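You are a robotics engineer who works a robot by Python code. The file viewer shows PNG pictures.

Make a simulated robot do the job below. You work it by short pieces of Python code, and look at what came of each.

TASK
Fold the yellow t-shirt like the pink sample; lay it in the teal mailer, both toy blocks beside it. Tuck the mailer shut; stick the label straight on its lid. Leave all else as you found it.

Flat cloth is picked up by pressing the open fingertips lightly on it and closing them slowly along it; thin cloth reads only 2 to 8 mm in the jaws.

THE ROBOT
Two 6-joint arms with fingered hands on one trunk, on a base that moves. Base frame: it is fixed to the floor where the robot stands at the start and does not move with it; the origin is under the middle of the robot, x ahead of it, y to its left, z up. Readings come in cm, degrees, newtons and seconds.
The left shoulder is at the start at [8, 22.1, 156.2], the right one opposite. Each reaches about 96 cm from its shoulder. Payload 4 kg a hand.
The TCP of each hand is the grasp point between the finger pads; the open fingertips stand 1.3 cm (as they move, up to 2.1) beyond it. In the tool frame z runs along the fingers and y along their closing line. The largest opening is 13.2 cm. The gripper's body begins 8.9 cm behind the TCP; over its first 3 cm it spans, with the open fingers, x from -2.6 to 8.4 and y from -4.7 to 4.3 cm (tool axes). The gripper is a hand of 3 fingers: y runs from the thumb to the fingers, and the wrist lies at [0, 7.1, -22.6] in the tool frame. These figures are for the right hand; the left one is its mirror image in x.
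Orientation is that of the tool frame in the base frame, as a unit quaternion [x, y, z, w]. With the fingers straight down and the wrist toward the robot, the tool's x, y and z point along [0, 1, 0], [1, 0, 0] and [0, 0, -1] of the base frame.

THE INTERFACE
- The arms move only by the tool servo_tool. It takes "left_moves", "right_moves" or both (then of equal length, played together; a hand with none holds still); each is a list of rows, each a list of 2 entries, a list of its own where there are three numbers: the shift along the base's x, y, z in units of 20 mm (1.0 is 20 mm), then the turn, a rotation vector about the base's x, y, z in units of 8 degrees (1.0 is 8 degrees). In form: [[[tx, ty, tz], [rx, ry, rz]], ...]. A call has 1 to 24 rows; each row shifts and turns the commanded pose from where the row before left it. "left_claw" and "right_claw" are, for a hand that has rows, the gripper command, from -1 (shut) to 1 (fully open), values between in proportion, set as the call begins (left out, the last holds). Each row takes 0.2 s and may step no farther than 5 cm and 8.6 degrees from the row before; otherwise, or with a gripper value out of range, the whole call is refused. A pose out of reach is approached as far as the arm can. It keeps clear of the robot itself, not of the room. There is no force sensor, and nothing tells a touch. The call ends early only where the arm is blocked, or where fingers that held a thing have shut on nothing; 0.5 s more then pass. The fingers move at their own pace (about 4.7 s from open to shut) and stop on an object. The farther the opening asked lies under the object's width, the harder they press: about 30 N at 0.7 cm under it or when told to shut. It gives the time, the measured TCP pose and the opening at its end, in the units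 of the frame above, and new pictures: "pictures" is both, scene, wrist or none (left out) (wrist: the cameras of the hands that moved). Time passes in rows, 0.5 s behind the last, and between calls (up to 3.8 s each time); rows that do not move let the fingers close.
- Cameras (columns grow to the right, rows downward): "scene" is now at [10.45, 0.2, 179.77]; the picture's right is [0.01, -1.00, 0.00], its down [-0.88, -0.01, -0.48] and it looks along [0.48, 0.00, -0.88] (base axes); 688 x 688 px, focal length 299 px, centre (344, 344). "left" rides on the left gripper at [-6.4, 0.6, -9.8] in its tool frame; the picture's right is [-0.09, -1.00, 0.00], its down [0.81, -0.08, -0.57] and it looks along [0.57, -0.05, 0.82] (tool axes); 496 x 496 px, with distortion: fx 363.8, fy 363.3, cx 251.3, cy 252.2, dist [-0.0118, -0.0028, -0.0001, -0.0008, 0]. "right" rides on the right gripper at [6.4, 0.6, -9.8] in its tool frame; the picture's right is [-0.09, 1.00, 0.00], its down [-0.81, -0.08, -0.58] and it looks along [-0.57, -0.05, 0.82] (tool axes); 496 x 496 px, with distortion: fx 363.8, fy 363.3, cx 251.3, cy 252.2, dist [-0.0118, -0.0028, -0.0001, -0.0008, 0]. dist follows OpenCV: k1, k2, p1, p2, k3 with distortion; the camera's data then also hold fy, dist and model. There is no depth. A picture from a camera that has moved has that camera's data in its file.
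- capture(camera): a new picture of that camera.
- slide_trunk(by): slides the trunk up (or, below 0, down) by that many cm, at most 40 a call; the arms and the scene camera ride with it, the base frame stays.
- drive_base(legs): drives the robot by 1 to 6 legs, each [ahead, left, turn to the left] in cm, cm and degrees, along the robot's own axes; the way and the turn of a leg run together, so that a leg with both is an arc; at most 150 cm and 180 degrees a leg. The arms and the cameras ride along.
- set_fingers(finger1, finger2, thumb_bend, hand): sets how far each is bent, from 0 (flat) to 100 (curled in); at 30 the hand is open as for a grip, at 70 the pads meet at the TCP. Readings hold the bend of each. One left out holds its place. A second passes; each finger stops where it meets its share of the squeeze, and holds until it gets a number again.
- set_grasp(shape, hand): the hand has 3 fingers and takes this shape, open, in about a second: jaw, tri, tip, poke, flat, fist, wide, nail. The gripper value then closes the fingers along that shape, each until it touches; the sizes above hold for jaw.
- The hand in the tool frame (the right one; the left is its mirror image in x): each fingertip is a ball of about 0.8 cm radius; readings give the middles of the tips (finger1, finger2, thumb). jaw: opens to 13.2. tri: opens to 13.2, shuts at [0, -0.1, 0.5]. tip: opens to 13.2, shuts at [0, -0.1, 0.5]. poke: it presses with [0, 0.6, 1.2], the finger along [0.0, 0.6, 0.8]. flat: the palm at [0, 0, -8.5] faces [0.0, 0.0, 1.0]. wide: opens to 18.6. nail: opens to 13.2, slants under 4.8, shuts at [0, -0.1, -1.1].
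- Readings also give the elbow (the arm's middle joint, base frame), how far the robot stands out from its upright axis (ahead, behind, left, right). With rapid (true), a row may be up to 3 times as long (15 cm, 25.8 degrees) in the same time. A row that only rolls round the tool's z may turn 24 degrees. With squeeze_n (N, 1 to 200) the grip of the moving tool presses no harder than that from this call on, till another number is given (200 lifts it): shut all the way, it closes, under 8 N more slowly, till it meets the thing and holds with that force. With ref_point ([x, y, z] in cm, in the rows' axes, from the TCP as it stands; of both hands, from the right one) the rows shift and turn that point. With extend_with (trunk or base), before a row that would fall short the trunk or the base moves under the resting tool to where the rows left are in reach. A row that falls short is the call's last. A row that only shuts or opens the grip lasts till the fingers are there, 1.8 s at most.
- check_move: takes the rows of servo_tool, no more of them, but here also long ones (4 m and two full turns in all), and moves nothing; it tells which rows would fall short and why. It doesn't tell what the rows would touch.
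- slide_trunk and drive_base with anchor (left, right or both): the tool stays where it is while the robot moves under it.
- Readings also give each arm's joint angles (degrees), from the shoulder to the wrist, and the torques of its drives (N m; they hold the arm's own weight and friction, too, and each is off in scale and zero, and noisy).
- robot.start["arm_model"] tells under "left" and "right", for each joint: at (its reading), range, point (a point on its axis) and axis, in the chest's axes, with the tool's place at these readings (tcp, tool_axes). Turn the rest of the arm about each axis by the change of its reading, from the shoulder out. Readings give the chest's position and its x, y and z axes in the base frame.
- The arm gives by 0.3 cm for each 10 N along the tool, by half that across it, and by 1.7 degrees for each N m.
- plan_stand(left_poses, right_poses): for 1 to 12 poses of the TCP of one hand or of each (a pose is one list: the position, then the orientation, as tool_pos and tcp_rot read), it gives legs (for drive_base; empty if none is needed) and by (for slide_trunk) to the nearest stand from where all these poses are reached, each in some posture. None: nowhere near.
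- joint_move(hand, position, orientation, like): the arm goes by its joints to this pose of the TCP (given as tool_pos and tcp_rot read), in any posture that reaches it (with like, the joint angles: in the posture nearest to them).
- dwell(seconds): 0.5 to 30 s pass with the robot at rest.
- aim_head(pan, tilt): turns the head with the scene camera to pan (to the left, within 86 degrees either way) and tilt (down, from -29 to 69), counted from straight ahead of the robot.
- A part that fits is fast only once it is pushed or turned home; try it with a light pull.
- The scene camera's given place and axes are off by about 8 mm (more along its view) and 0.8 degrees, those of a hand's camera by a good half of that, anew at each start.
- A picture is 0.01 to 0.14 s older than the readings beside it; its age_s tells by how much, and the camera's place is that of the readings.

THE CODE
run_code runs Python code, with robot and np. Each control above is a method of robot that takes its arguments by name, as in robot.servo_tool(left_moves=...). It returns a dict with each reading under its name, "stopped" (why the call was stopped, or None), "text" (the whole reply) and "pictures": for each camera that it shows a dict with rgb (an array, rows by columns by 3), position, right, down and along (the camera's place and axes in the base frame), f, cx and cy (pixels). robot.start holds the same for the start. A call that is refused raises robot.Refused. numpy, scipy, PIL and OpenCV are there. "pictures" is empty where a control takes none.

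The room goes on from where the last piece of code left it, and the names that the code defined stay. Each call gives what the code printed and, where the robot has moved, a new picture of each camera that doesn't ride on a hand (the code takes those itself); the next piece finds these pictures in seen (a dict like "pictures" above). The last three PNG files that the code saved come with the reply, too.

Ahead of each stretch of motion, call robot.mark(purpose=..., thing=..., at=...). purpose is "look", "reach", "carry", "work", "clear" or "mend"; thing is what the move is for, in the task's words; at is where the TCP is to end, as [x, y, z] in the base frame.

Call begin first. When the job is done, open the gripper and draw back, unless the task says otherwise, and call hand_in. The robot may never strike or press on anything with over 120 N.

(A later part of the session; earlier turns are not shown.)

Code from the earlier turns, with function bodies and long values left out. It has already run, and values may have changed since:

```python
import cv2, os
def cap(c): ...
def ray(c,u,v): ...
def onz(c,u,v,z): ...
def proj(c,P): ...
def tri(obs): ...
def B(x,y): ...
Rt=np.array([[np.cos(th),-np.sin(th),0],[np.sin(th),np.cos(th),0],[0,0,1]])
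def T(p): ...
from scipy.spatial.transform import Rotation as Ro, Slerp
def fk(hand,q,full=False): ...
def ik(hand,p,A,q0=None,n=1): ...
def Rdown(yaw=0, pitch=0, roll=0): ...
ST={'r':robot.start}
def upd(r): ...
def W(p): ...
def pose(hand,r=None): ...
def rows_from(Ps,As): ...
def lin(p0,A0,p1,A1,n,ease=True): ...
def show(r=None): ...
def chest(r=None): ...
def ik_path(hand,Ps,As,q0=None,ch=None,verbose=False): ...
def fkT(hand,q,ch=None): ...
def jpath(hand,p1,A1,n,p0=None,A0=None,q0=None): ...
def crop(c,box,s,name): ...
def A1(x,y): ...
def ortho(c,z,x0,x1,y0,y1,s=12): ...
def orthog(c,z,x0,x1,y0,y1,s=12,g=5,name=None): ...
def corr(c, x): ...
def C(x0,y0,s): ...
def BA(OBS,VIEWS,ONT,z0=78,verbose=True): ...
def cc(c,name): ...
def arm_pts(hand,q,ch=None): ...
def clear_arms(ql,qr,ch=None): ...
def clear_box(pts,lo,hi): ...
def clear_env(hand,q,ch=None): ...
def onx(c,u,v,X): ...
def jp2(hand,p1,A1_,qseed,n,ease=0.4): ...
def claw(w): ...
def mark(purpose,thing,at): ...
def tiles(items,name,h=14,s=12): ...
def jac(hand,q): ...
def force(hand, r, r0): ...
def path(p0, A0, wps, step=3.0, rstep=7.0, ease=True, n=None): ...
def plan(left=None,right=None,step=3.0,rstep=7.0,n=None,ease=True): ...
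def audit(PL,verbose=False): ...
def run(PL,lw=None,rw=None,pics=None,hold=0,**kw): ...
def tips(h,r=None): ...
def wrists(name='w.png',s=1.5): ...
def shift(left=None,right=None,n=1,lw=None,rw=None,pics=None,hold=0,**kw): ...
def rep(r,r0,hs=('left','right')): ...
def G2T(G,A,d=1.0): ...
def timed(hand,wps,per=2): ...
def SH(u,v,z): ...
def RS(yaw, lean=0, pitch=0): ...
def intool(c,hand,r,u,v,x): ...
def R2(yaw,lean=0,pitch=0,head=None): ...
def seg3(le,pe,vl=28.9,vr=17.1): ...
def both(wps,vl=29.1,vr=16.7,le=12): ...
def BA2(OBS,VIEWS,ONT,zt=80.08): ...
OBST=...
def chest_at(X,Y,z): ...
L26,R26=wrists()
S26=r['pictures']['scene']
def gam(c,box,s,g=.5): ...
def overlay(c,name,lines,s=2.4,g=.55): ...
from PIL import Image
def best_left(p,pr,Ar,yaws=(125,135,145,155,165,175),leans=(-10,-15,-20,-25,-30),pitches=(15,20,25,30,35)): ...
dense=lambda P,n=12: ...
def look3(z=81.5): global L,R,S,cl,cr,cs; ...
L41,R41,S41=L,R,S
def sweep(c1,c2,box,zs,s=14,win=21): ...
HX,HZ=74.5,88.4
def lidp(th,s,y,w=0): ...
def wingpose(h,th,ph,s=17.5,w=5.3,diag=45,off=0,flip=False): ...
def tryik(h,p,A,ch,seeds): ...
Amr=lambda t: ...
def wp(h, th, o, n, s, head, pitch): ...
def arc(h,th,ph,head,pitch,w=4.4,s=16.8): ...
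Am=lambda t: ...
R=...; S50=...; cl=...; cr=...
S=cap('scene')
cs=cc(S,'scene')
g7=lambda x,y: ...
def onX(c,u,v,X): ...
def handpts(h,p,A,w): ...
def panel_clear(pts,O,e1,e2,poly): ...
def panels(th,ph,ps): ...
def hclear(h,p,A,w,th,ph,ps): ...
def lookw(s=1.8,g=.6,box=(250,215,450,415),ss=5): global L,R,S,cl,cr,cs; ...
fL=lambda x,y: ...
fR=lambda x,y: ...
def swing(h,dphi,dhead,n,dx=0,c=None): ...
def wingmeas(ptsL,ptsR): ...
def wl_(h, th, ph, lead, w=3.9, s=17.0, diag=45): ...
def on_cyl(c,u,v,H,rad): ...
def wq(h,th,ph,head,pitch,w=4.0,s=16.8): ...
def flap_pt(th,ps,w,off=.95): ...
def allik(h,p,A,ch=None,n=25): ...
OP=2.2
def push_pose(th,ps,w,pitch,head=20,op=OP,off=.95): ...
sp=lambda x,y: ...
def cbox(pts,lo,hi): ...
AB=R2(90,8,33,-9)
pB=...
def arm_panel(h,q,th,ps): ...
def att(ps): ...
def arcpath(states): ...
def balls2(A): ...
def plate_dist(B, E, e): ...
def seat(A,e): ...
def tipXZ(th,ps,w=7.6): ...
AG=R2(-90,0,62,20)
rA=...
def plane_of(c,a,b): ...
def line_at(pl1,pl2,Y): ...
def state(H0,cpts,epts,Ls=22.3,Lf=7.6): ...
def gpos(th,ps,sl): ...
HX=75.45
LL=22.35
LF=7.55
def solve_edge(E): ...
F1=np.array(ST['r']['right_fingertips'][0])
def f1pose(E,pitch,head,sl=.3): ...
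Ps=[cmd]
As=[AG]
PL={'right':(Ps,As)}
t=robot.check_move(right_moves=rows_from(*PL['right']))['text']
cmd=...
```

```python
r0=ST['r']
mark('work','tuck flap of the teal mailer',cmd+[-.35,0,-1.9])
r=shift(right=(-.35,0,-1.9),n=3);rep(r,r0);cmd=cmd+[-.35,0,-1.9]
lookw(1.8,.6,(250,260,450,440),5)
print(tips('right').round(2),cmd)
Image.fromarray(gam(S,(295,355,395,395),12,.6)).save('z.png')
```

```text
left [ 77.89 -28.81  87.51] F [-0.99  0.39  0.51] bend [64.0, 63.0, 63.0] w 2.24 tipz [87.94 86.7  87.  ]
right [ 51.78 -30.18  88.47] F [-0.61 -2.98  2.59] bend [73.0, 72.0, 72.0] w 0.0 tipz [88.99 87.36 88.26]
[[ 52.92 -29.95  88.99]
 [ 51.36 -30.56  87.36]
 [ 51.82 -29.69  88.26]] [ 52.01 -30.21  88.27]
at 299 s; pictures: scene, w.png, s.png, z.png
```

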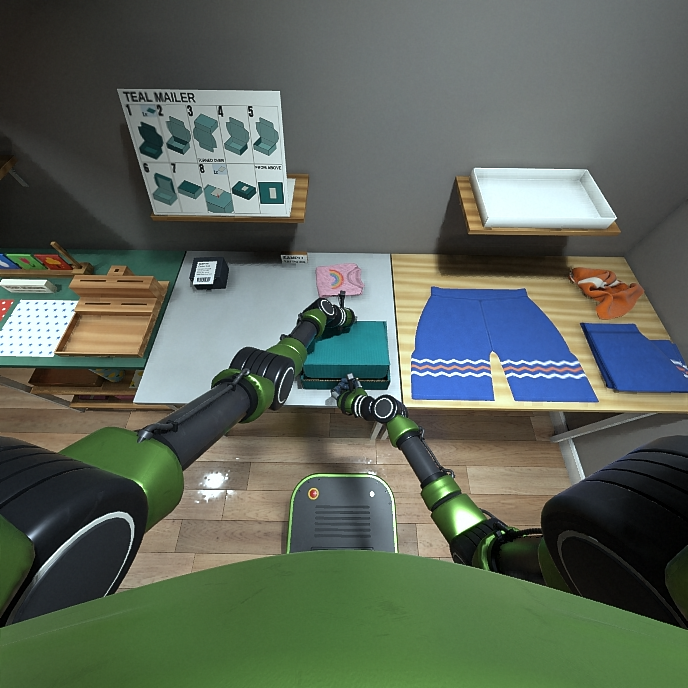

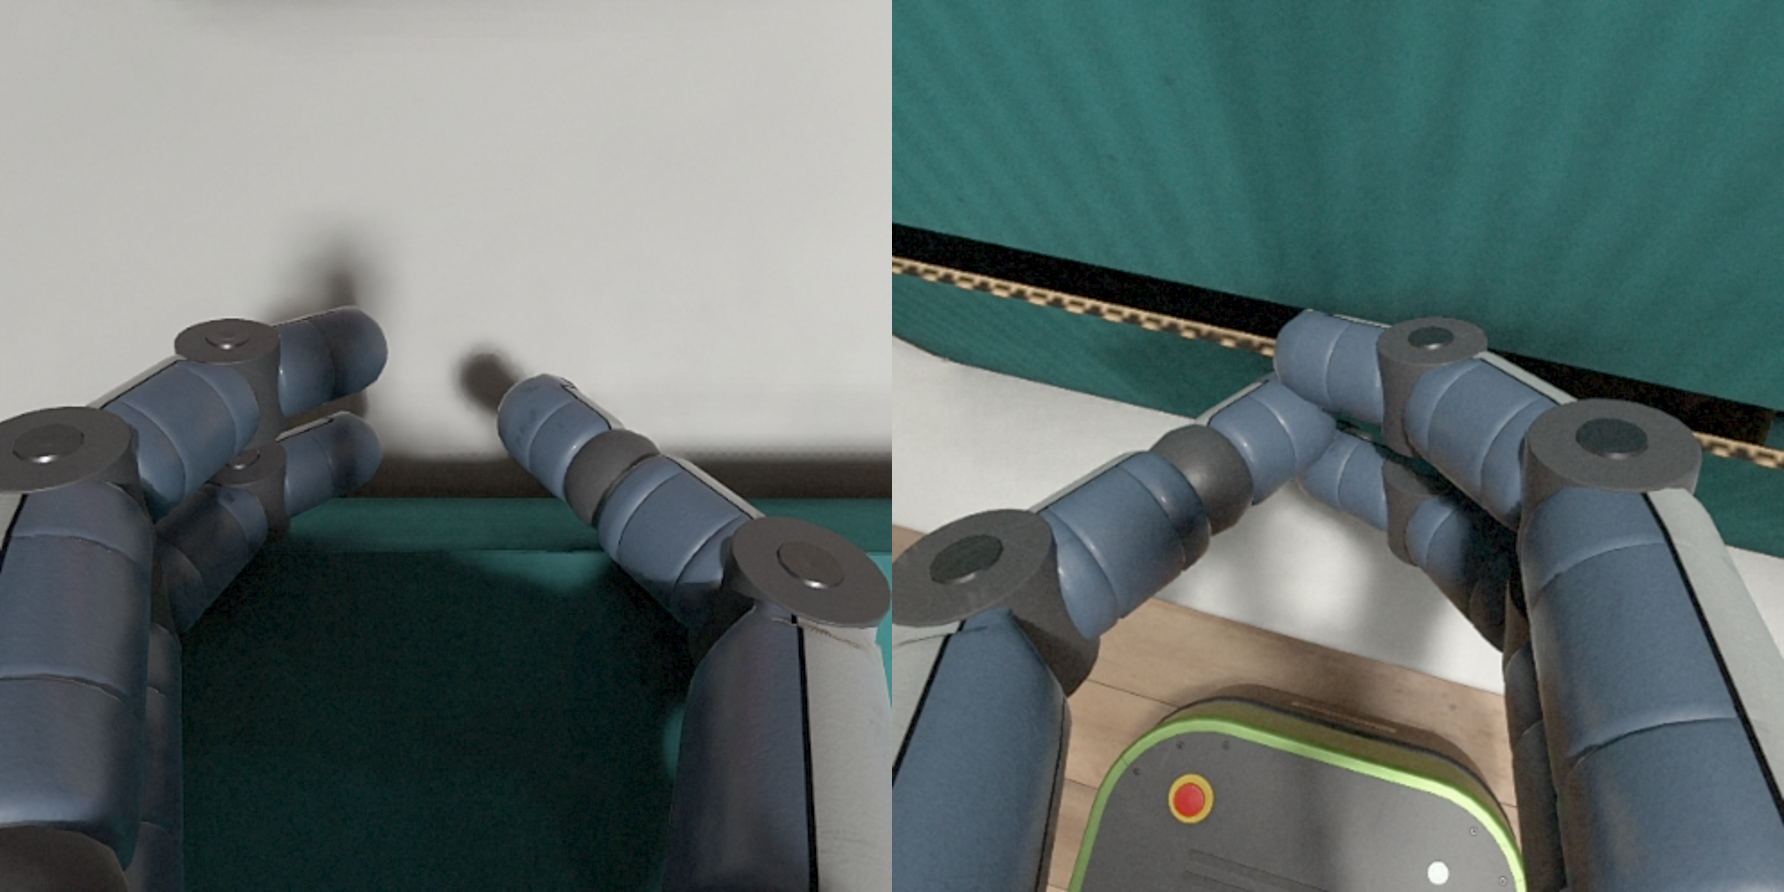

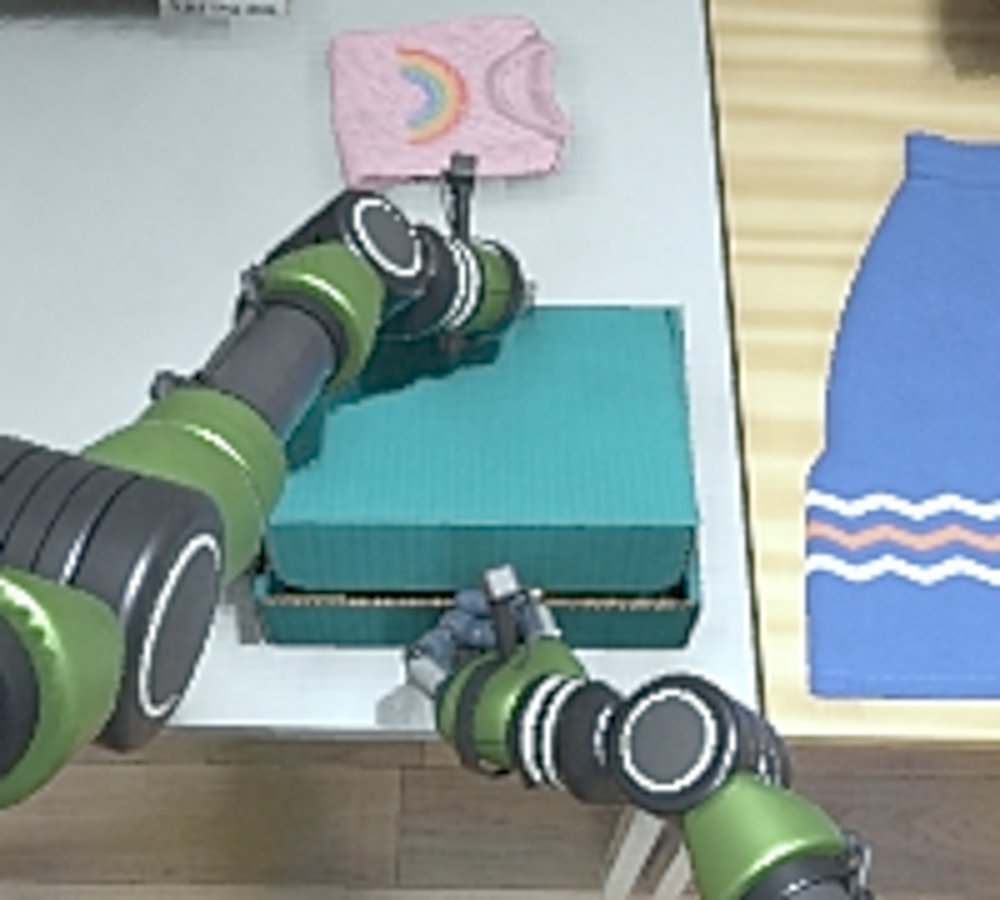

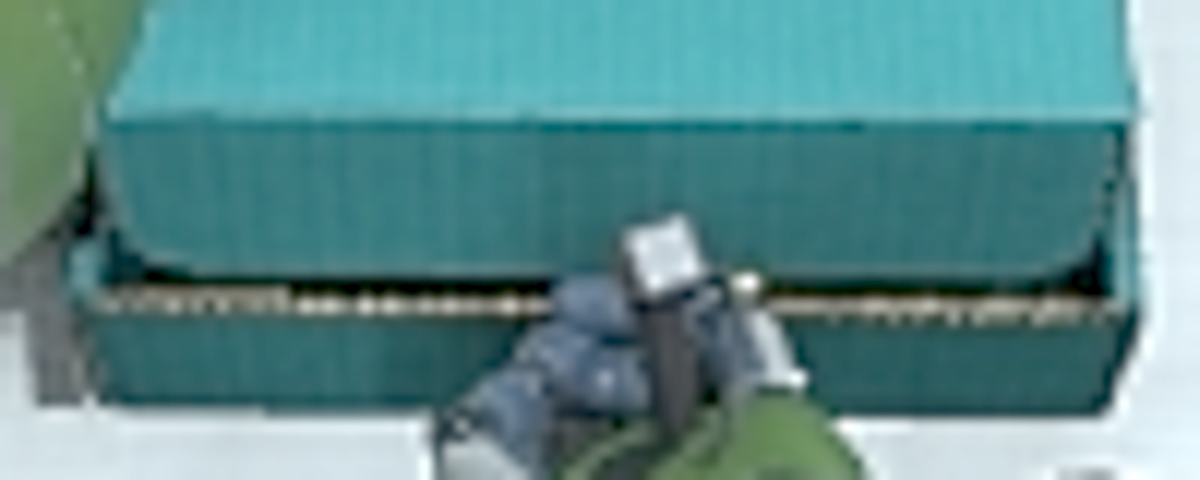

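```python
names=[k for k,v in globals().items() if isinstance(v,dict) and 'rgb' in v]
for k in names:
    v=globals()[k];print(k,v['rgb'].shape[:2],T(v['position']).round(0),(Rt.T@np.array(v['along'])).round(2))
for X in (53.6,53.7,53.8): print([onX(cr,*fR(x,y),X).round(2) for x,y in [(900,226),(1290,306),(1770,409)]])
print('rim',[T(onz(cr,*fR(x,y),88.25)).round(2) for x,y in [(900,267),(1100,310),(1265,347),(1710,443),(1780,457)]])
Image.fromarray(gam(R,(170,150,330,280),7,.55)).save('z.png')
Image.fromarray(gam(S,(290,345,400,400),11,.5)).save('z2.png')
```

```text
sc (688, 688) [ 10.  -4. 180.] [ 0.43 -0.2  -0.88]
L (496, 496) [ 78. -30.  99.] [-0.03  0.06 -1.  ]
R (496, 496) [ 49. -32. 100.] [ 0.16  0.11 -0.98]
S (688, 688) [ 17. -30. 179.] [ 0.48  0.   -0.88]
S1 (688, 688) [ 31.  11. 180.] [ 0.48  0.   -0.88]
L1 (496, 496) [ 51.  45. 109.] [ 0.7   0.1  -0.71]
R1 (496, 496) [ 51. -13. 110.] [ 0.73 -0.2  -0.65]
Sc (688, 688) [ 10.  -5. 179.] [ 0.43 -0.2  -0.88]
L2 (496, 496) [ 83.   2. 115.] [-0.58  0.02 -0.82]
L3 (496, 496) [83.  2. 96.] [-0.58  0.02 -0.82]
R3 (496, 496) [59.  1. 96.] [-0.58  0.05 -0.81]
S3 (688, 688) [ 31.  11. 161.] [ 0.48  0.   -0.88]
L4 (496, 496) [85. -4. 92.] [-0.57 -0.05 -0.82]
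R4 (496, 496) [59.  2. 92.] [-0.57  0.05 -0.82]
L5 (496, 496) [85. -3. 91.] [-0.57 -0.06 -0.82]
R5 (496, 496) [59.  3. 91.] [-0.57  0.05 -0.82]
S5 (688, 688) [ 31.  11. 161.] [ 0.48  0.   -0.88]
L6 (496, 496) [85. 19. 94.] [-0.57 -0.46 -0.68]
R6 (496, 496) [59. 14. 92.] [-0.58 -0.36 -0.73]
S6 (688, 688) [ 31.  11. 161.] [ 0.48  0.   -0.88]
L7 (496, 496) [85. 19. 92.] [-0.57 -0.33 -0.75]
R7 (496, 496) [59. 13. 92.] [-0.57 -0.23 -0.79]
L8 (496, 496) [84. 28. 94.] [-0.58 -0.05 -0.82]
R8 (496, 496) [60. 18. 94.] [-0.57  0.06 -0.82]
S8 (688, 688) [ 31.  11. 161.] [ 0.48  0.   -0.88]
L9 (496, 496) [62. 32. 94.] [-0.57  0.03 -0.82]
R9 (496, 496) [89. 34. 94.] [-0.56  0.14 -0.82]
L10 (496, 496) [61. 30. 91.] [-0.57  0.03 -0.82]
R10 (496, 496) [88. 32. 91.] [-0.56  0.14 -0.82]
L11 (496, 496) [60. 20. 92.] [-0.51  0.45 -0.74]
R11 (496, 496) [85. 11. 95.] [-0.53  0.35 -0.78]
L12 (496, 496) [60. 23. 92.] [-0.57  0.04 -0.82]
R12 (496, 496) [85. 11. 93.] [-0.56  0.14 -0.82]
Lc (496, 496) [60. 23. 92.] [-0.57  0.04 -0.82]
L13 (496, 496) [91. 23. 94.] [-0.58 -0.08 -0.81]
R13 (496, 496) [90.  6. 94.] [-0.56  0.19 -0.81]
S13 (688, 688) [ 31.  19. 161.] [ 0.48  0.   -0.88]
L14 (496, 496) [92. 23. 91.] [-0.58 -0.09 -0.81]
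R14 (496, 496) [90.  6. 91.] [-0.56  0.19 -0.81]
L15 (496, 496) [91. 21. 91.] [-0.58 -0.05 -0.81]
R15 (496, 496) [90.  8. 91.] [-0.56  0.15 -0.82]
S15 (688, 688) [ 31.  19. 161.] [ 0.48  0.   -0.88]
L16 (496, 496) [ 77.  24. 104.] [ 0.06 -0.2  -0.98]
R16 (496, 496) [ 75.   8. 104.] [ 0.08  0.18 -0.98]
S16 (688, 688) [ 31.  19. 161.] [ 0.48  0.   -0.88]
L17 (496, 496) [51. 27. 95.] [ 0.62 -0.28 -0.73]
R17 (496, 496) [50.  9. 95.] [ 0.67  0.16 -0.73]
S17 (688, 688) [ 17.  20. 161.] [ 0.48  0.   -0.88]
L18 (496, 496) [ 71.  25. 102.] [ 0.34 -0.25 -0.91]
R18 (496, 496) [ 69.   8. 102.] [ 0.38  0.19 -0.9 ]
S18 (688, 688) [ 17.  20. 161.] [ 0.48  0.   -0.88]
L19 (496, 496) [50. 27. 90.] [ 0.78 -0.3  -0.54]
R19 (496, 496) [49. 10. 90.] [ 0.82  0.15 -0.55]
S19 (688, 688) [ 17.  20. 161.] [ 0.48  0.   -0.88]
S20 (688, 688) [ 17.  20. 161.] [ 0.48  0.   -0.88]
L21 (496, 496) [46. 30. 89.] [ 0.86 -0.3  -0.41]
R21 (496, 496) [44.  8. 89.] [ 0.9   0.14 -0.41]
S21 (688, 688) [ 17.  20. 161.] [ 0.48  0.   -0.88]
L22 (496, 496) [39. 34. 91.] [ 0.74 -0.29 -0.6 ]
R22 (496, 496) [36.  4. 91.] [ 0.78  0.15 -0.6 ]
S22 (688, 688) [ 17.  20. 161.] [ 0.48  0.   -0.88]
c22 (688, 688) [ 17.  20. 160.] [ 0.47  0.   -0.88]
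c6 (688, 688) [ 32.  10. 160.] [ 0.47  0.   -0.88]
R23 (496, 496) [66. 10. 97.] [ 0.07  0.57 -0.82]
R24 (496, 496) [65. 10. 92.] [-0.01  0.58 -0.82]
L25 (496, 496) [ 57.  44. 110.] [-0.05 -0.02 -1.  ]
R25 (496, 496) [ 49.  11. 111.] [ 0.1   0.57 -0.81]
L26 (496, 496) [ 51.  -6. 110.] [-0.05 -0.02 -1.  ]
R26 (496, 496) [ 43. -39. 111.] [ 0.1   0.57 -0.81]
S26 (688, 688) [ 11. -30. 161.] [ 0.48  0.   -0.88]
c26 (688, 688) [ 11. -30. 160.] [ 0.47  0.   -0.88]
cs (688, 688) [ 18. -31. 178.] [ 0.47  0.   -0.88]
L27 (496, 496) [ 51.  -6. 110.] [-0.05 -0.02 -1.  ]
R27 (496, 496) [ 65. -39.  96.] [ 0.37  0.57 -0.74]
S27 (688, 688) [ 11. -30. 161.] [ 0.48  0.   -0.88]
L28 (496, 496) [ 64.  -8. 106.] [-0.05 -0.   -1.  ]
R28 (496, 496) [ 66. -39.  92.] [ 0.4   0.56 -0.72]
S28 (688, 688) [ 11. -30. 161.] [ 0.48  0.   -0.88]
L29 (496, 496) [ 64.  -8. 106.] [-0.05 -0.   -1.  ]
R29 (496, 496) [ 55. -50. 109.] [ 0.47  0.54 -0.7 ]
S29 (688, 688) [ 11. -30. 161.] [ 0.48  0.   -0.88]
L30 (496, 496) [ 51. -20. 107.] [-0.03 -0.19 -0.98]
L31 (496, 496) [ 51. -20. 107.] [-0.03 -0.19 -0.98]
R31 (496, 496) [ 60. -43.  92.] [ 0.12  0.62 -0.78]
L32 (496, 496) [ 51. -20. 107.] [-0.03 -0.19 -0.98]
R32 (496, 496) [ 62. -45.  92.] [ 0.06  0.63 -0.78]
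L33 (496, 496) [ 51. -20. 107.] [-0.03 -0.19 -0.98]
R33 (496, 496) [ 65. -42.  97.] [ 0.1   0.57 -0.81]
L34 (496, 496) [ 51. -20. 108.] [-0.03 -0.19 -0.98]
R34 (496, 496) [ 66. -43.  92.] [ 0.05  0.57 -0.82]
L35 (496, 496) [ 63. -14. 113.] [-0.38 -0.61 -0.7 ]
R35 (496, 496) [ 55. -45. 112.] [ 0.17  0.67 -0.72]
S35 (688, 688) [ 11. -30. 161.] [ 0.48  0.   -0.88]
cl (496, 496) [ 78. -30. 100.] [-0.02  0.06 -1.  ]
cr (496, 496) [ 50. -32. 100.] [ 0.17  0.11 -0.98]
cs_ (688, 688) [ 11. -30. 160.] [ 0.47  0.   -0.88]
L36 (496, 496) [ 68. -23. 113.] [-0.66 -0.38 -0.65]
R36 (496, 496) [ 51. -45. 112.] [ 0.39  0.66 -0.64]
S36 (688, 688) [ 11. -30. 161.] [ 0.48  0.   -0.88]
L37 (496, 496) [ 69. -33. 109.] [-0.71 -0.14 -0.69]
R37 (496, 496) [ 51. -45. 112.] [ 0.39  0.66 -0.64]
S37 (688, 688) [ 11. -30. 161.] [ 0.48  0.   -0.88]
L38 (496, 496) [ 56. -25. 115.] [ 0.   -0.34 -0.94]
R38 (496, 496) [ 51. -45. 112.] [ 0.32  0.73 -0.6 ]
S38 (688, 688) [ 11. -30. 161.] [ 0.48  0.   -0.88]
L41 (496, 496) [ 52. -20. 108.] [-0.03 -0.19 -0.98]
R41 (496, 496) [ 45. -54. 104.] [ 0.61  0.68 -0.4 ]
S41 (688, 688) [ 11. -30. 161.] [ 0.48  0.   -0.88]
L42 (496, 496) [ 65. -25. 100.] [-0.34 -0.08 -0.94]
L43 (496, 496) [ 57. -21. 107.] [-0.06 -0.19 -0.98]
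S43 (688, 688) [ 11. -30. 161.] [ 0.48  0.   -0.88]
L44 (496, 496) [ 58. -18. 108.] [-0.05 -0.19 -0.98]
S44 (688, 688) [ 11. -30. 161.] [ 0.48  0.   -0.88]
L45 (496, 496) [ 67. -14. 105.] [-0.03 -0.07 -1.  ]
L46 (496, 496) [62. -0. 91.] [ 0.05 -0.93 -0.37]
La (496, 496) [97. -5. 94.] [ 0.1  -0.13 -0.99]
Lb (496, 496) [97. -5. 94.] [ 0.1  -0.13 -0.99]
L47 (496, 496) [ 84.   5. 106.] [ 0.22 -0.14 -0.97]
S47 (688, 688) [ 33. -25. 161.] [ 0.48  0.   -0.88]
L48 (496, 496) [ 63.  -1. 107.] [ 0.14 -0.09 -0.99]
S48 (688, 688) [ 17. -30. 161.] [ 0.48  0.   -0.88]
L49 (496, 496) [ 61. -21.  95.] [ 0.06 -0.01 -1.  ]
S50 (688, 688) [ 18. -30. 161.] [ 0.48  0.   -0.88]
L51 (496, 496) [ 72.  -2. 123.] [ 0.13 -0.13 -0.98]
R51 (496, 496) [ 71. -58. 123.] [ 0.12  0.13 -0.98]
S51 (688, 688) [ 17. -30. 179.] [ 0.48  0.   -0.88]
c50 (688, 688) [ 18. -30. 160.] [ 0.47  0.   -0.88]
c47 (688, 688) [ 33. -25. 160.] [ 0.47  0.   -0.88]
Lp (496, 496) [ 50. -17. 106.] [ 0.75 -0.05 -0.65]
Rp (496, 496) [ 49. -43. 106.] [ 0.76  0.05 -0.65]
Sp (688, 688) [ 17. -30. 179.] [ 0.48  0.   -0.88]
[array([ 53.6 , -21.9 ,  89.31]), array([ 53.6 , -29.36,  89.26]), array([ 53.6 , -37.33,  89.09])]
[array([ 53.7 , -21.65,  89.06]), array([ 53.7 , -29.29,  89.  ]), array([ 53.7 , -37.46,  88.83])]
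[array([ 53.8 , -21.4 ,  88.81]), array([ 53.8 , -29.23,  88.75]), array([ 53.8 , -37.59,  88.57])]
rim [array([ 53.17, -21.19,  88.25]), array([ 53.16, -25.53,  88.25]), array([ 53.12, -28.84,  88.25]), array([ 53.1 , -36.85,  88.25]), array([ 53.12, -38.01,  88.25])]
at 299 s; pictures: z.png, z2.png
```

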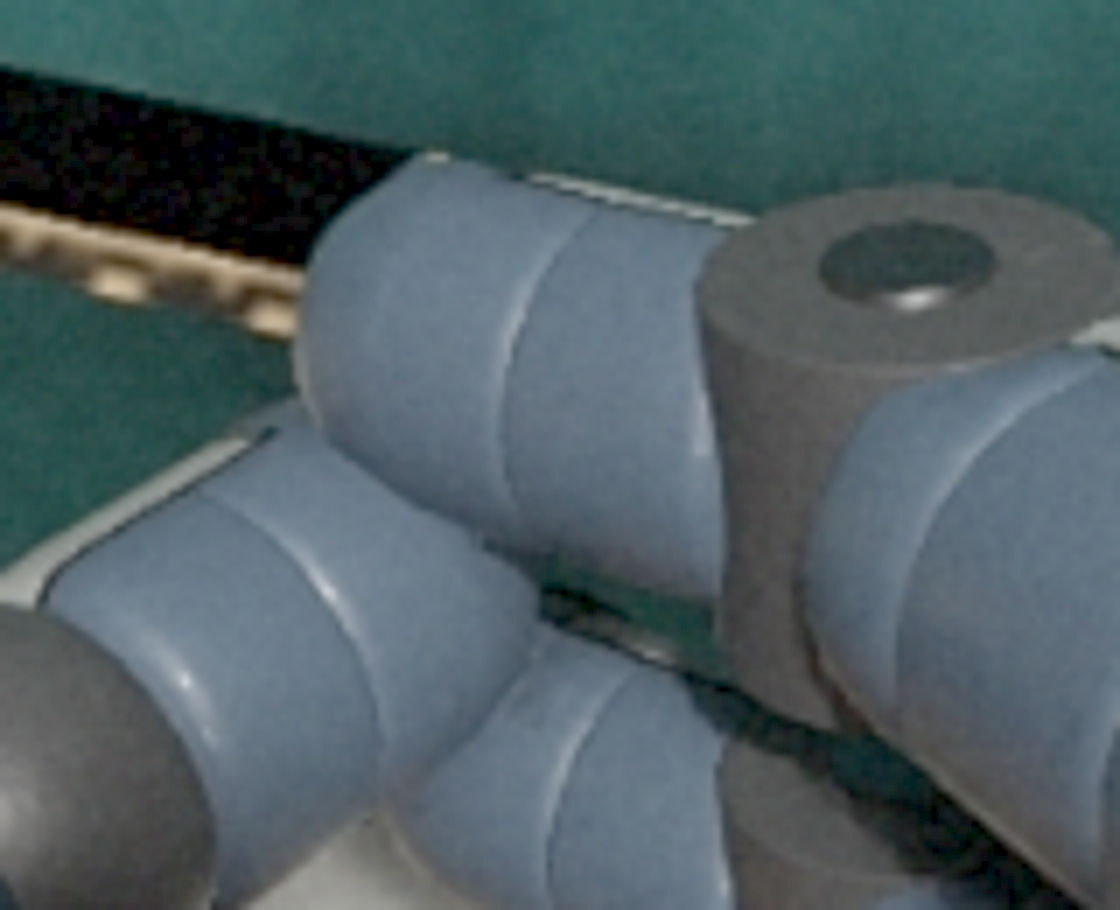

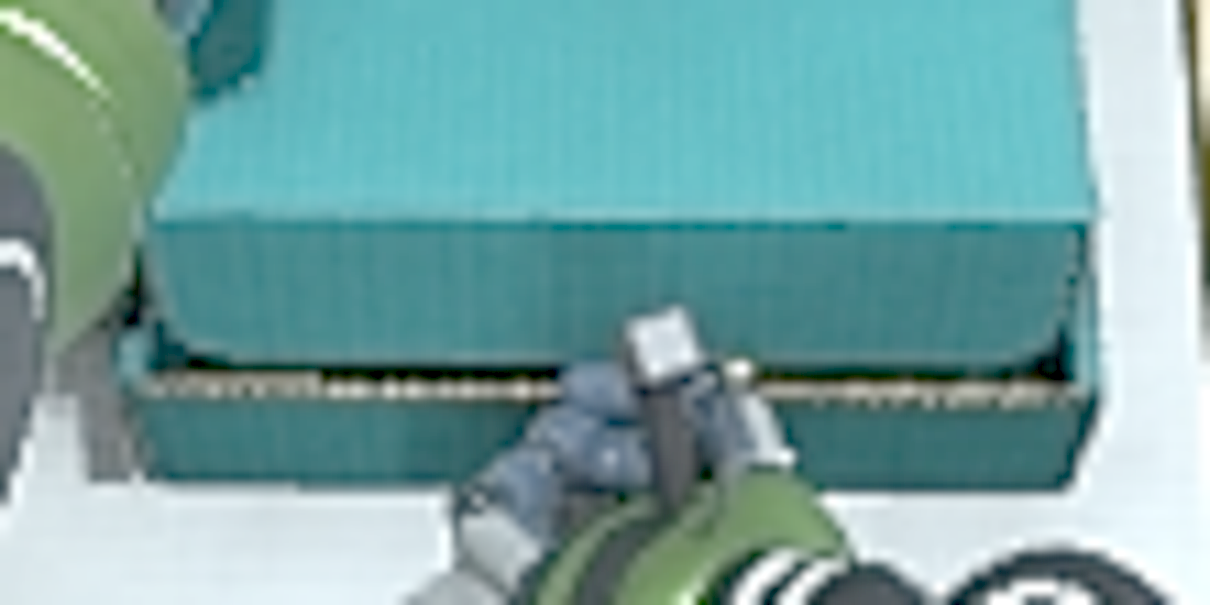

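```python
def orthoX(c,name,X,y0,y1,z0,z1,s=40,g=.55):
    c2=cc(c,name)
    Y,Z=np.meshgrid(np.arange(y1,y0,-1/s),np.arange(z1,z0,-1/s))
    P=np.stack([np.full_like(Y,X),Y,Z],-1).reshape(-1,3)@Rt.T
    uv=proj(c2,P).reshape(*Y.shape,2).astype(np.float32)
    im=cv2.remap(c['rgb'],uv[...,0],uv[...,1],cv2.INTER_CUBIC)
    im=np.clip((im/255.)**g*255,0,255).astype(np.uint8)
    for y in np.arange(np.ceil(y0),y1): cv2.line(im,(int((y1-y)*s),0),(int((y1-y)*s),8),(255,0,0),1);cv2.putText(im,'%g'%-y,(int((y1-y)*s)-8,22),0,.4,(255,255,255),1)
    for z in np.arange(np.ceil(z0),z1): cv2.putText(im,'%g'%z,(0,int((z1-z)*s)+4),0,.4,(255,255,255),1)
    return im
print(np.allclose(W([1,2,3]),Rt@np.array([1,2,3])))
ims=[orthoX(R26,'right',51.5,-40,-20,84,91),orthoX(R41,'right',51.5,-40,-20,84,91),orthoX(S26,'scene',51.5,-40,-20,84,91),orthoX(S50,'scene',51.5,-40,-20,84,91)]
Image.fromarray(np.vstack([np.hstack(ims[:2]),np.hstack(ims[2:])])).save('z.png')
```

```text
True
at 299 s; pictures: z.png
```

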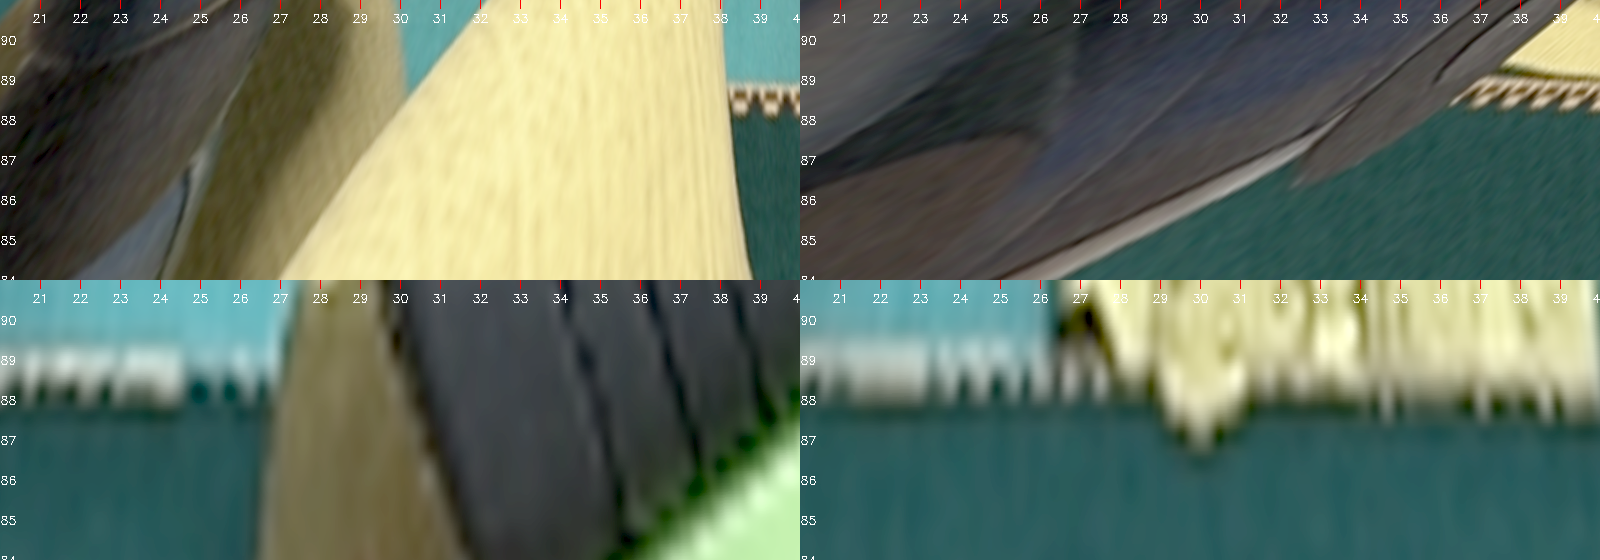

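```python
HXs={'left':75.5,'right':75.4}
OBST.update({'wallL':([53,-17.2,80],[75.6,-16.1,88.3]),'wallR':([53,-45.3,80],[75.6,-44.2,88.3]),'wallF':([52.95,-45.3,80],[53.3,-16.1,88.3]),'wallB':([75.3,-45.3,80],[75.7,-16.1,88.4])})
F2L=np.array([1.2,1.9,.5])
def lid_press(th,r_,A,off=.8,Y=-29.5):
    t=np.radians(th);c=np.array([HX-r_*np.cos(t)+off*np.sin(t),Y,HZ+r_*np.sin(t)+off*np.cos(t)])
    return c-A@F2L
AP=R2(90,0,4,-5)
pl,Al=pose('left')
cl0=pB.copy()   # commanded pose of the left
pP=lid_press(21.4,19.0,AP,off=1.9)
wps=[(cl0+[1.0,0,1.6],AB),(cl0+[-.3,-.3,6],R2(90,7,28,-9)),((68.5,-30.3,98),R2(90,4,16,-7)),((61.5,-31,99.3),R2(90,1,7,-6)),(pP,AP)]
from scipy.interpolate import PchipInterpolator
def timed0(p0,A0,wps,per):
    Ps=[np.array(p0,float)]+[np.array(w[0],float) for w in wps];As=[A0]+[w[1] for w in wps]
    u=np.r_[0,np.cumsum(per)].astype(float);s=np.arange(0,u[-1]+.01,1.0)
    return list(PchipInterpolator(u,np.array(Ps))(s)),list(Slerp(u,Ro.from_matrix(As))(s).as_matrix())
PL={'left':timed0(cl0,AB,wps,[3,2,3,2,2])}
Q=audit(PL)['left']
for i,(p,A,q) in enumerate(zip(*PL['left'],Q)): print(i,p.round(1),q.round(),hclear('left',p,A,OP,21.4,90,104))
qr=np.array(ST['r']['right_joint angles'])
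for th in (21.4,15,10,5,0):
    q,e=ik_path('left',[lid_press(th,19,AP)],[AP],q0=Q[-1]);print(th,lid_press(th,19,AP).round(1),q[0].round(),round(clear_arms(q[0],qr),1))
t=robot.check_move(left_moves=rows_from(*PL['left']))['text'];print(t[:60])
r0=ST['r']
mark('work','front wall of the teal mailer',cmd+[.05,.15,-.3])
r=shift(right=(.05,.15,-.3),n=1);rep(r,r0);cmd=cmd+[.05,.15,-.3]
print(tips('right').round(2),cmd)
R=cap('right');Image.fromarray(gam(R,(170,150,330,280),7,.55)).save('z.png')
```

```text
left n 12 ikerr 0.0 qend [-20.  13.   0.  85.  38. -83. 104.] maxdq 10.0 env {'wallL': 7.2, 'wallR': 10.6, 'wallF': 9.4, 'wallB': -0.1, 'shelf': 19.6}
arms 6.3
0 [ 77.3 -28.8  87. ] [-16.  35.   0.  25.  53. -36.  50.] {'lid': (-0.9, -0.7, 2.0), 'box': 6.3}
1 [ 78.  -28.8  87.2] [-16.  39.   0.  18.  56. -34.  46.] {'lid': (-0.3, -0.2, 2.4), 'box': 6.4}
2 [ 78.3 -28.8  87.8] [-16.  38.   0.  22.  53. -36.  50.] {'lid': (0.3, 0.4, 3.1), 'box': 6.6}
3 [ 78.3 -28.8  88.6] [-16.  35.   0.  29.  49. -38.  55.] {'lid': (0.7, 1.0, 3.8), 'box': 6.9}
4 [ 78.  -28.9  90.5] [-16.  32.   0.  39.  42. -46.  64.] {'lid': (1.3, 2.0, 5.9), 'box': 7.7}
5 [ 77.  -29.1  93. ] [-16.  29.   0.  49.  38. -53.  72.] {'lid': (2.9, 3.4, 8.3), 'box': 9.1}
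6 [ 75.1 -29.4  94.9] [-16.  26.   0.  58.  36. -61.  80.] {'box': 10.6}
7 [ 71.9 -29.9  96.7] [-17.  23.   0.  67.  34. -68.  87.] {'box': 12.2}
8 [ 68.5 -30.3  98. ] [-18.  20.   0.  75.  34. -74.  93.] {'box': 13.4}
9 [ 64.6 -30.7  98.9] [-19.  16.   0.  82.  35. -80.  98.] {'lid': (3.9, 4.4, 11.7), 'box': 13.6}
10 [ 61.5 -31.   99.3] [-20.  14.   0.  85.  36. -84. 102.] {'lid': (3.2, 3.7, 11.5), 'box': 11.9}
11 [ 60.1 -31.3  98.9] [-20.  13.   0.  86.  37. -84. 104.] {'lid': (2.3, 2.8, 10.8), 'tuck': (3.7, 4.6, 10.8), 'box': 10.8}
12 [ 59.4 -31.5  97.7] [-20.  13.   0.  85.  38. -83. 104.] {'lid': (0.9, 1.4, 9.6), 'tuck': (2.8, 3.7, 9.6), 'box': 9.4}
21.4 [ 59.  -31.5  96.7] [-20.  12.   0.  84.  38. -82. 103.] 5.7
15 [ 58.3 -31.5  94.7] [-21.  11.   0.  82.  38. -79. 102.] 3.9
10 [ 57.9 -31.5  93.1] [-21.  11.   0.  80.  38. -77. 100.] 2.7
5 [ 57.6 -31.5  91.4] [-21.  11.   0.  77.  39. -75.  99.] 1.7
0 [ 57.4 -31.5  89.8] [-21.  11.   0.  74.  39. -73.  97.] 1.2
every row is in reach
left fingertips at the last pose, as n
left [ 77.88 -28.84  87.52] F [ 0.78  0.39 -0.58] bend [64.0, 63.0, 64.0] w 2.12 tipz [87.95 86.71 87.01]
right [ 51.81 -30.19  88.36] F [ 0.21 -1.26  3.08] bend [72.0, 72.0, 72.0] w 0.0 tipz [88.88 87.25 88.18]
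[[ 52.95 -29.96  88.88]
 [ 51.39 -30.57  87.25]
 [ 51.84 -29.55  88.18]] [ 52.06 -30.06  87.97]
at 300 s; pictures: scene, z.png
```

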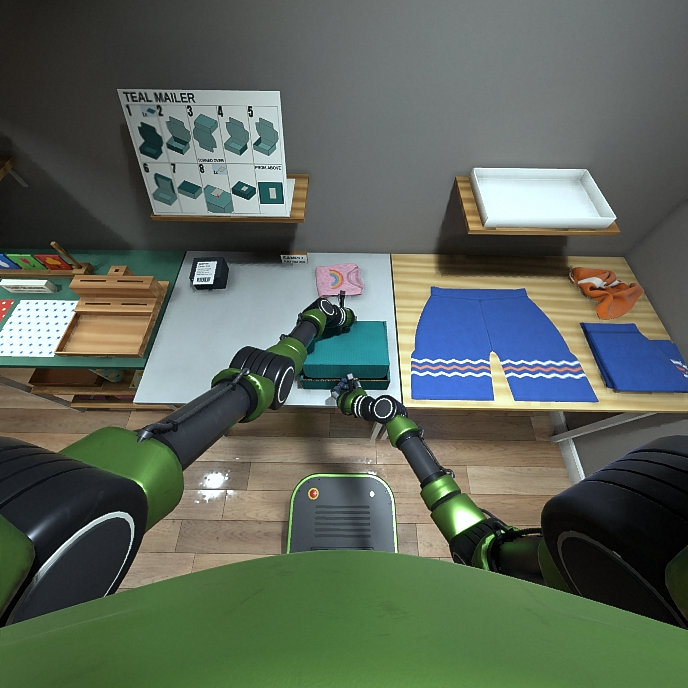

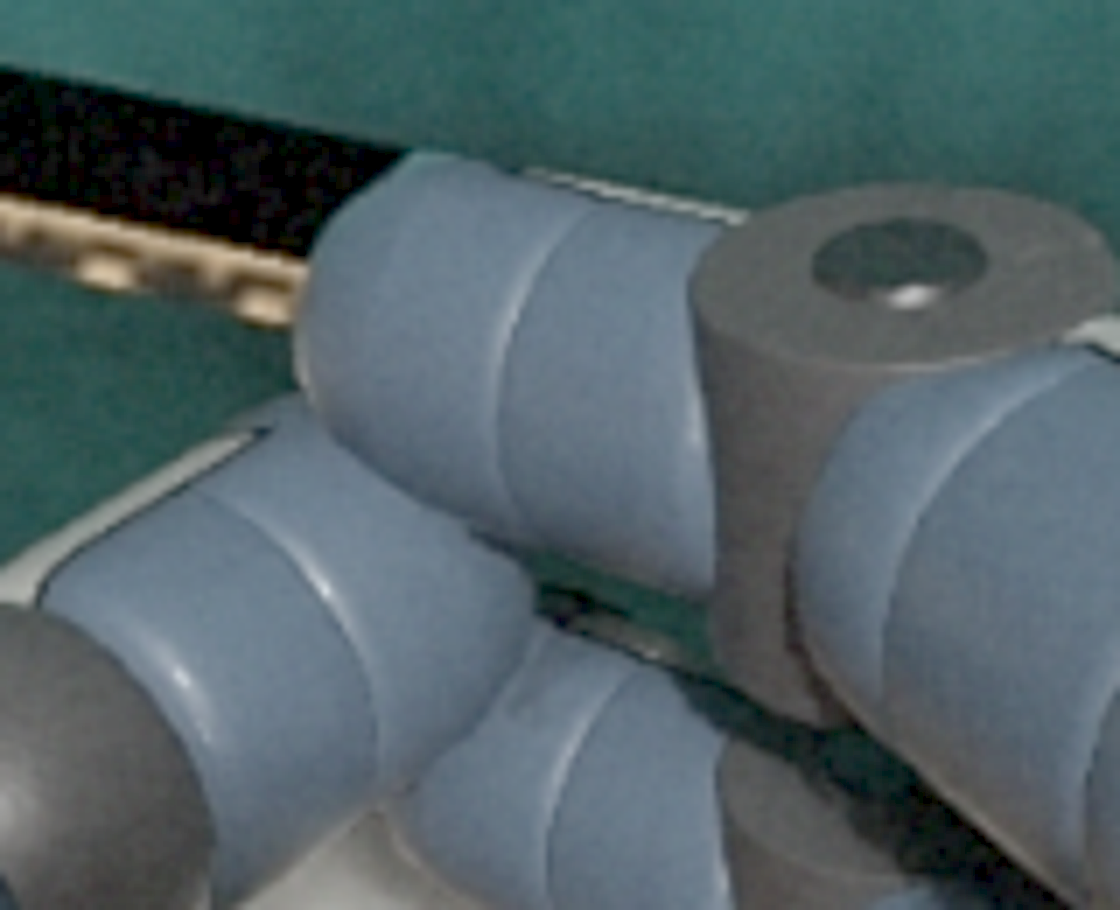

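```python
mark('reach','lid of the teal mailer',pP)
r0=ST['r']
r=run(PL);rep(r,r0,('right',));rP=r
lookw(1.8,.6,(250,260,450,440),5)
print(tips('right').round(2),tips('left').round(2))
```

```text
right [ 51.65 -30.13  87.85] F [-2.19  1.81 -9.97] bend [72.0, 72.0, 71.0] w 0.0 tipz [88.42 86.68 87.72]
[[ 52.9  -30.07  88.42]
 [ 51.26 -30.57  86.68]
 [ 51.69 -29.57  87.72]] [[ 61.2  -29.92  97.69]
 [ 58.87 -29.55  97.55]
 [ 59.6  -33.58  97.8 ]]
at 303 s; pictures: scene, w.png, s.png
```

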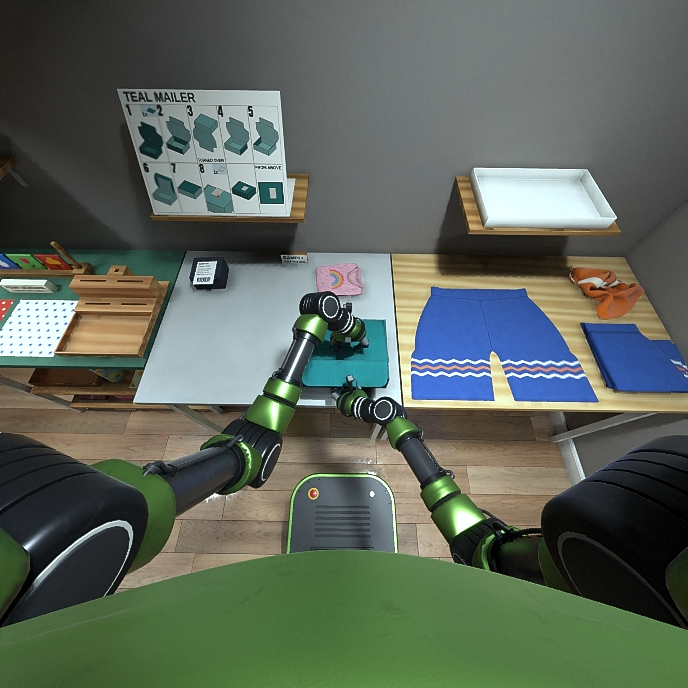

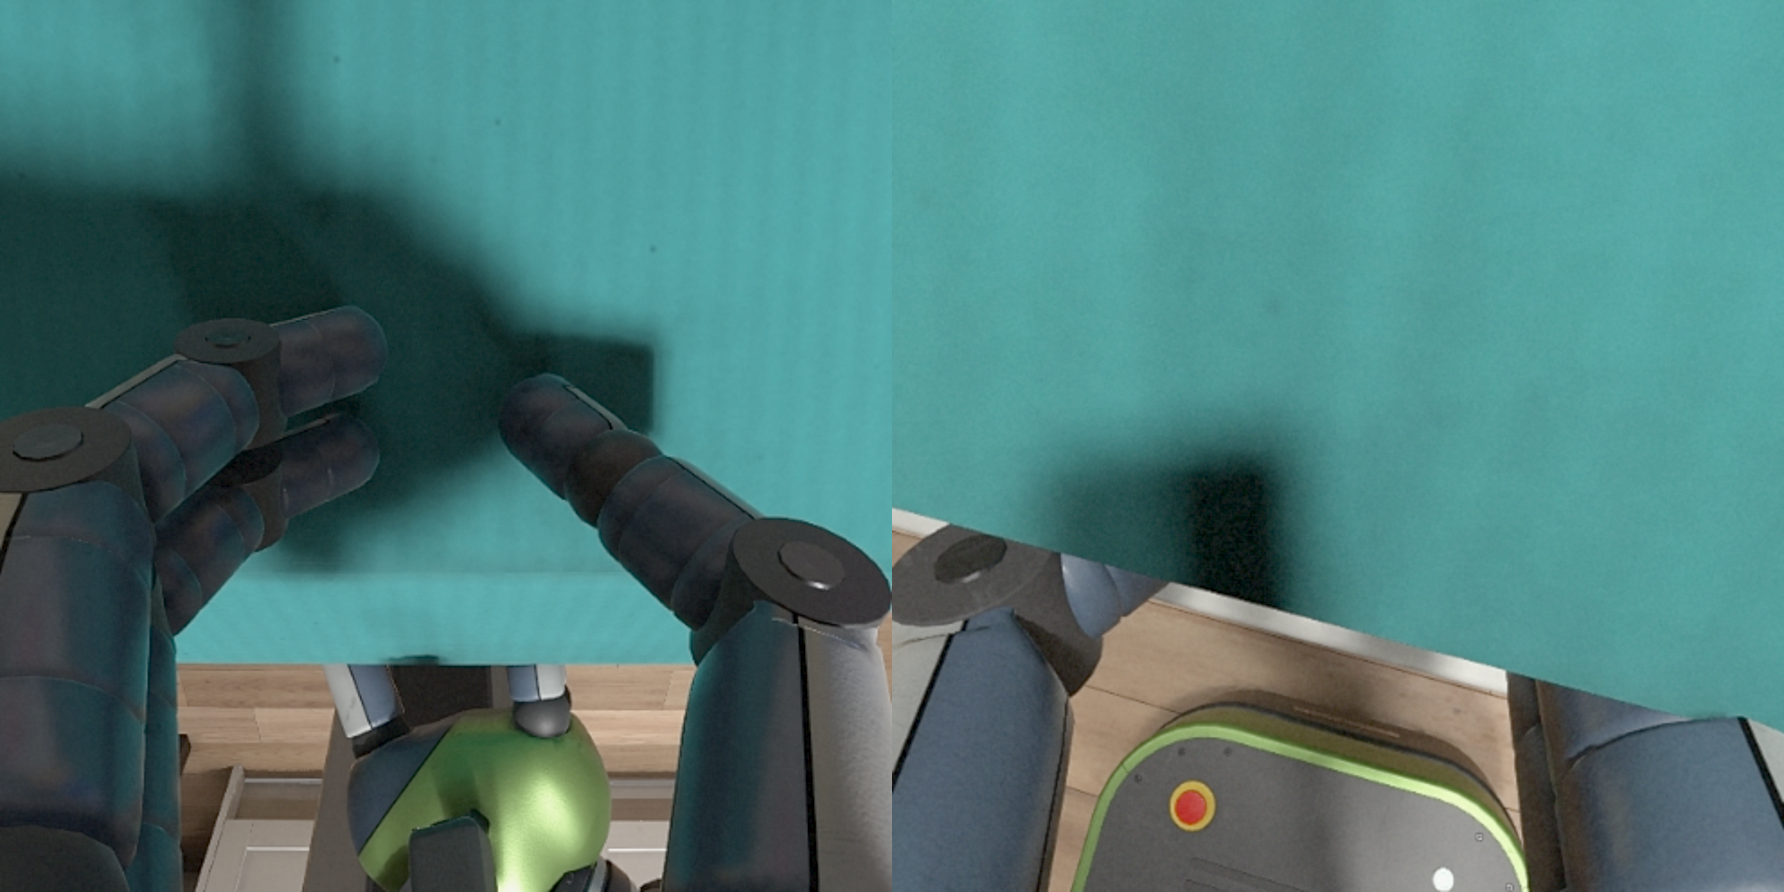

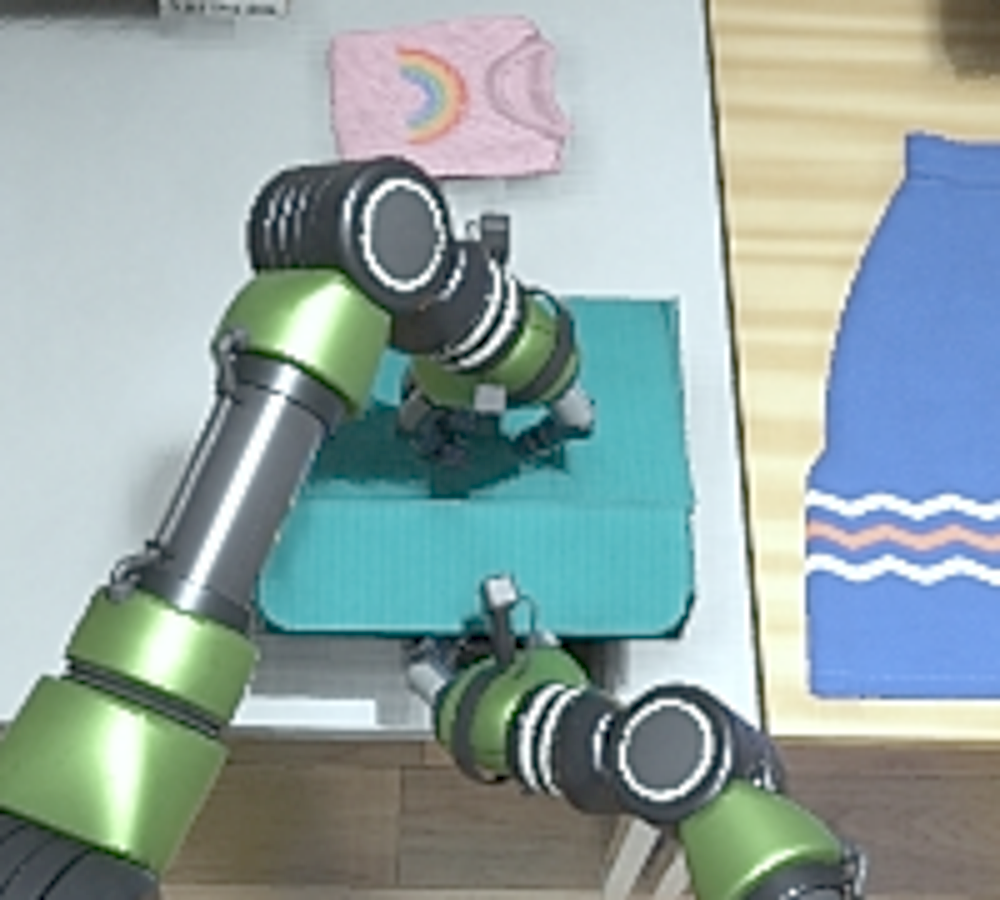

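```python
print('BR',T(onz(cs,*sp(678,299),88.3)).round(2),'back',T(onz(cs,*sp(580,297),88.3)).round(2))
print('FR bottom',T(onz(cs,*sp(682,638),80.1)).round(2))
for H0 in (76.0,76.15):
    print('crease scene',[(a.round(2).tolist(),round(b,1)) for a,b in [on_cyl(cs,*sp(x,y),np.array([H0,88.4]),22.35) for x,y in [(330,500),(690,507)]]])
print('crease',[line_at(plane_of(cl,fL(250,572),fL(640,573)),plane_of(cs,sp(330,500),sp(690,507)),Y) for Y in (-25,-30,-35)])
print('edge L/R',[line_at(plane_of(cl,fL(190,663),fL(680,666)),plane_of(cr,fR(900,510),fR(1780,732)),Y) for Y in (-25,-30,-35)])
print('edge L/S',[line_at(plane_of(cl,fL(190,663),fL(680,666)),plane_of(cs,sp(310,630),sp(640,635)),Y) for Y in (-25,-30,-35)])
print(tips('right').round(2));show()
```

```text
BR [ 76.1  -45.02  88.3 ] back [ 76.23 -38.03  88.3 ]
FR bottom [ 53.58 -44.94  80.1 ]
crease scene [([55.69, -21.96, 97.73], np.float64(24.7)), ([55.52, -43.39, 97.34], np.float64(23.6))]
crease scene [([55.77, -21.94, 97.57], np.float64(24.2)), ([55.6, -43.41, 97.18], np.float64(23.1))]
crease [array([55.7, 97.6]), array([55.64, 97.55]), array([55.58, 97.5 ])]
edge L/R [array([48.99, 94.32]), array([48.98, 94.36]), array([48.98, 94.39])]
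edge L/S [array([48.8 , 94.15]), array([48.75, 94.15]), array([48.7 , 94.14])]
[[ 52.9  -30.07  88.42]
 [ 51.26 -30.57  86.68]
 [ 51.69 -29.57  87.72]]
t 302.6 base [  7.06 -30.27] 25.1 chest z 155.18
left [ 59.78 -31.58  98.13] z [ 0.08 -0.   -1.  ] y [0.09 1.   0.  ] w 2.32 q [-20.5, 12.8, 0.0, 85.6, 37.2, -83.5, 104.6]
right [ 51.65 -30.13  87.85] z [ 0.69  0.22 -0.69] y [ 0.29 -0.96 -0.01] w 0.0 q [-24.5, -14.8, 0.0, 86.2, 62.6, -40.1, 40.4]
at 303 s; pictures: none, as the robot has not moved
```

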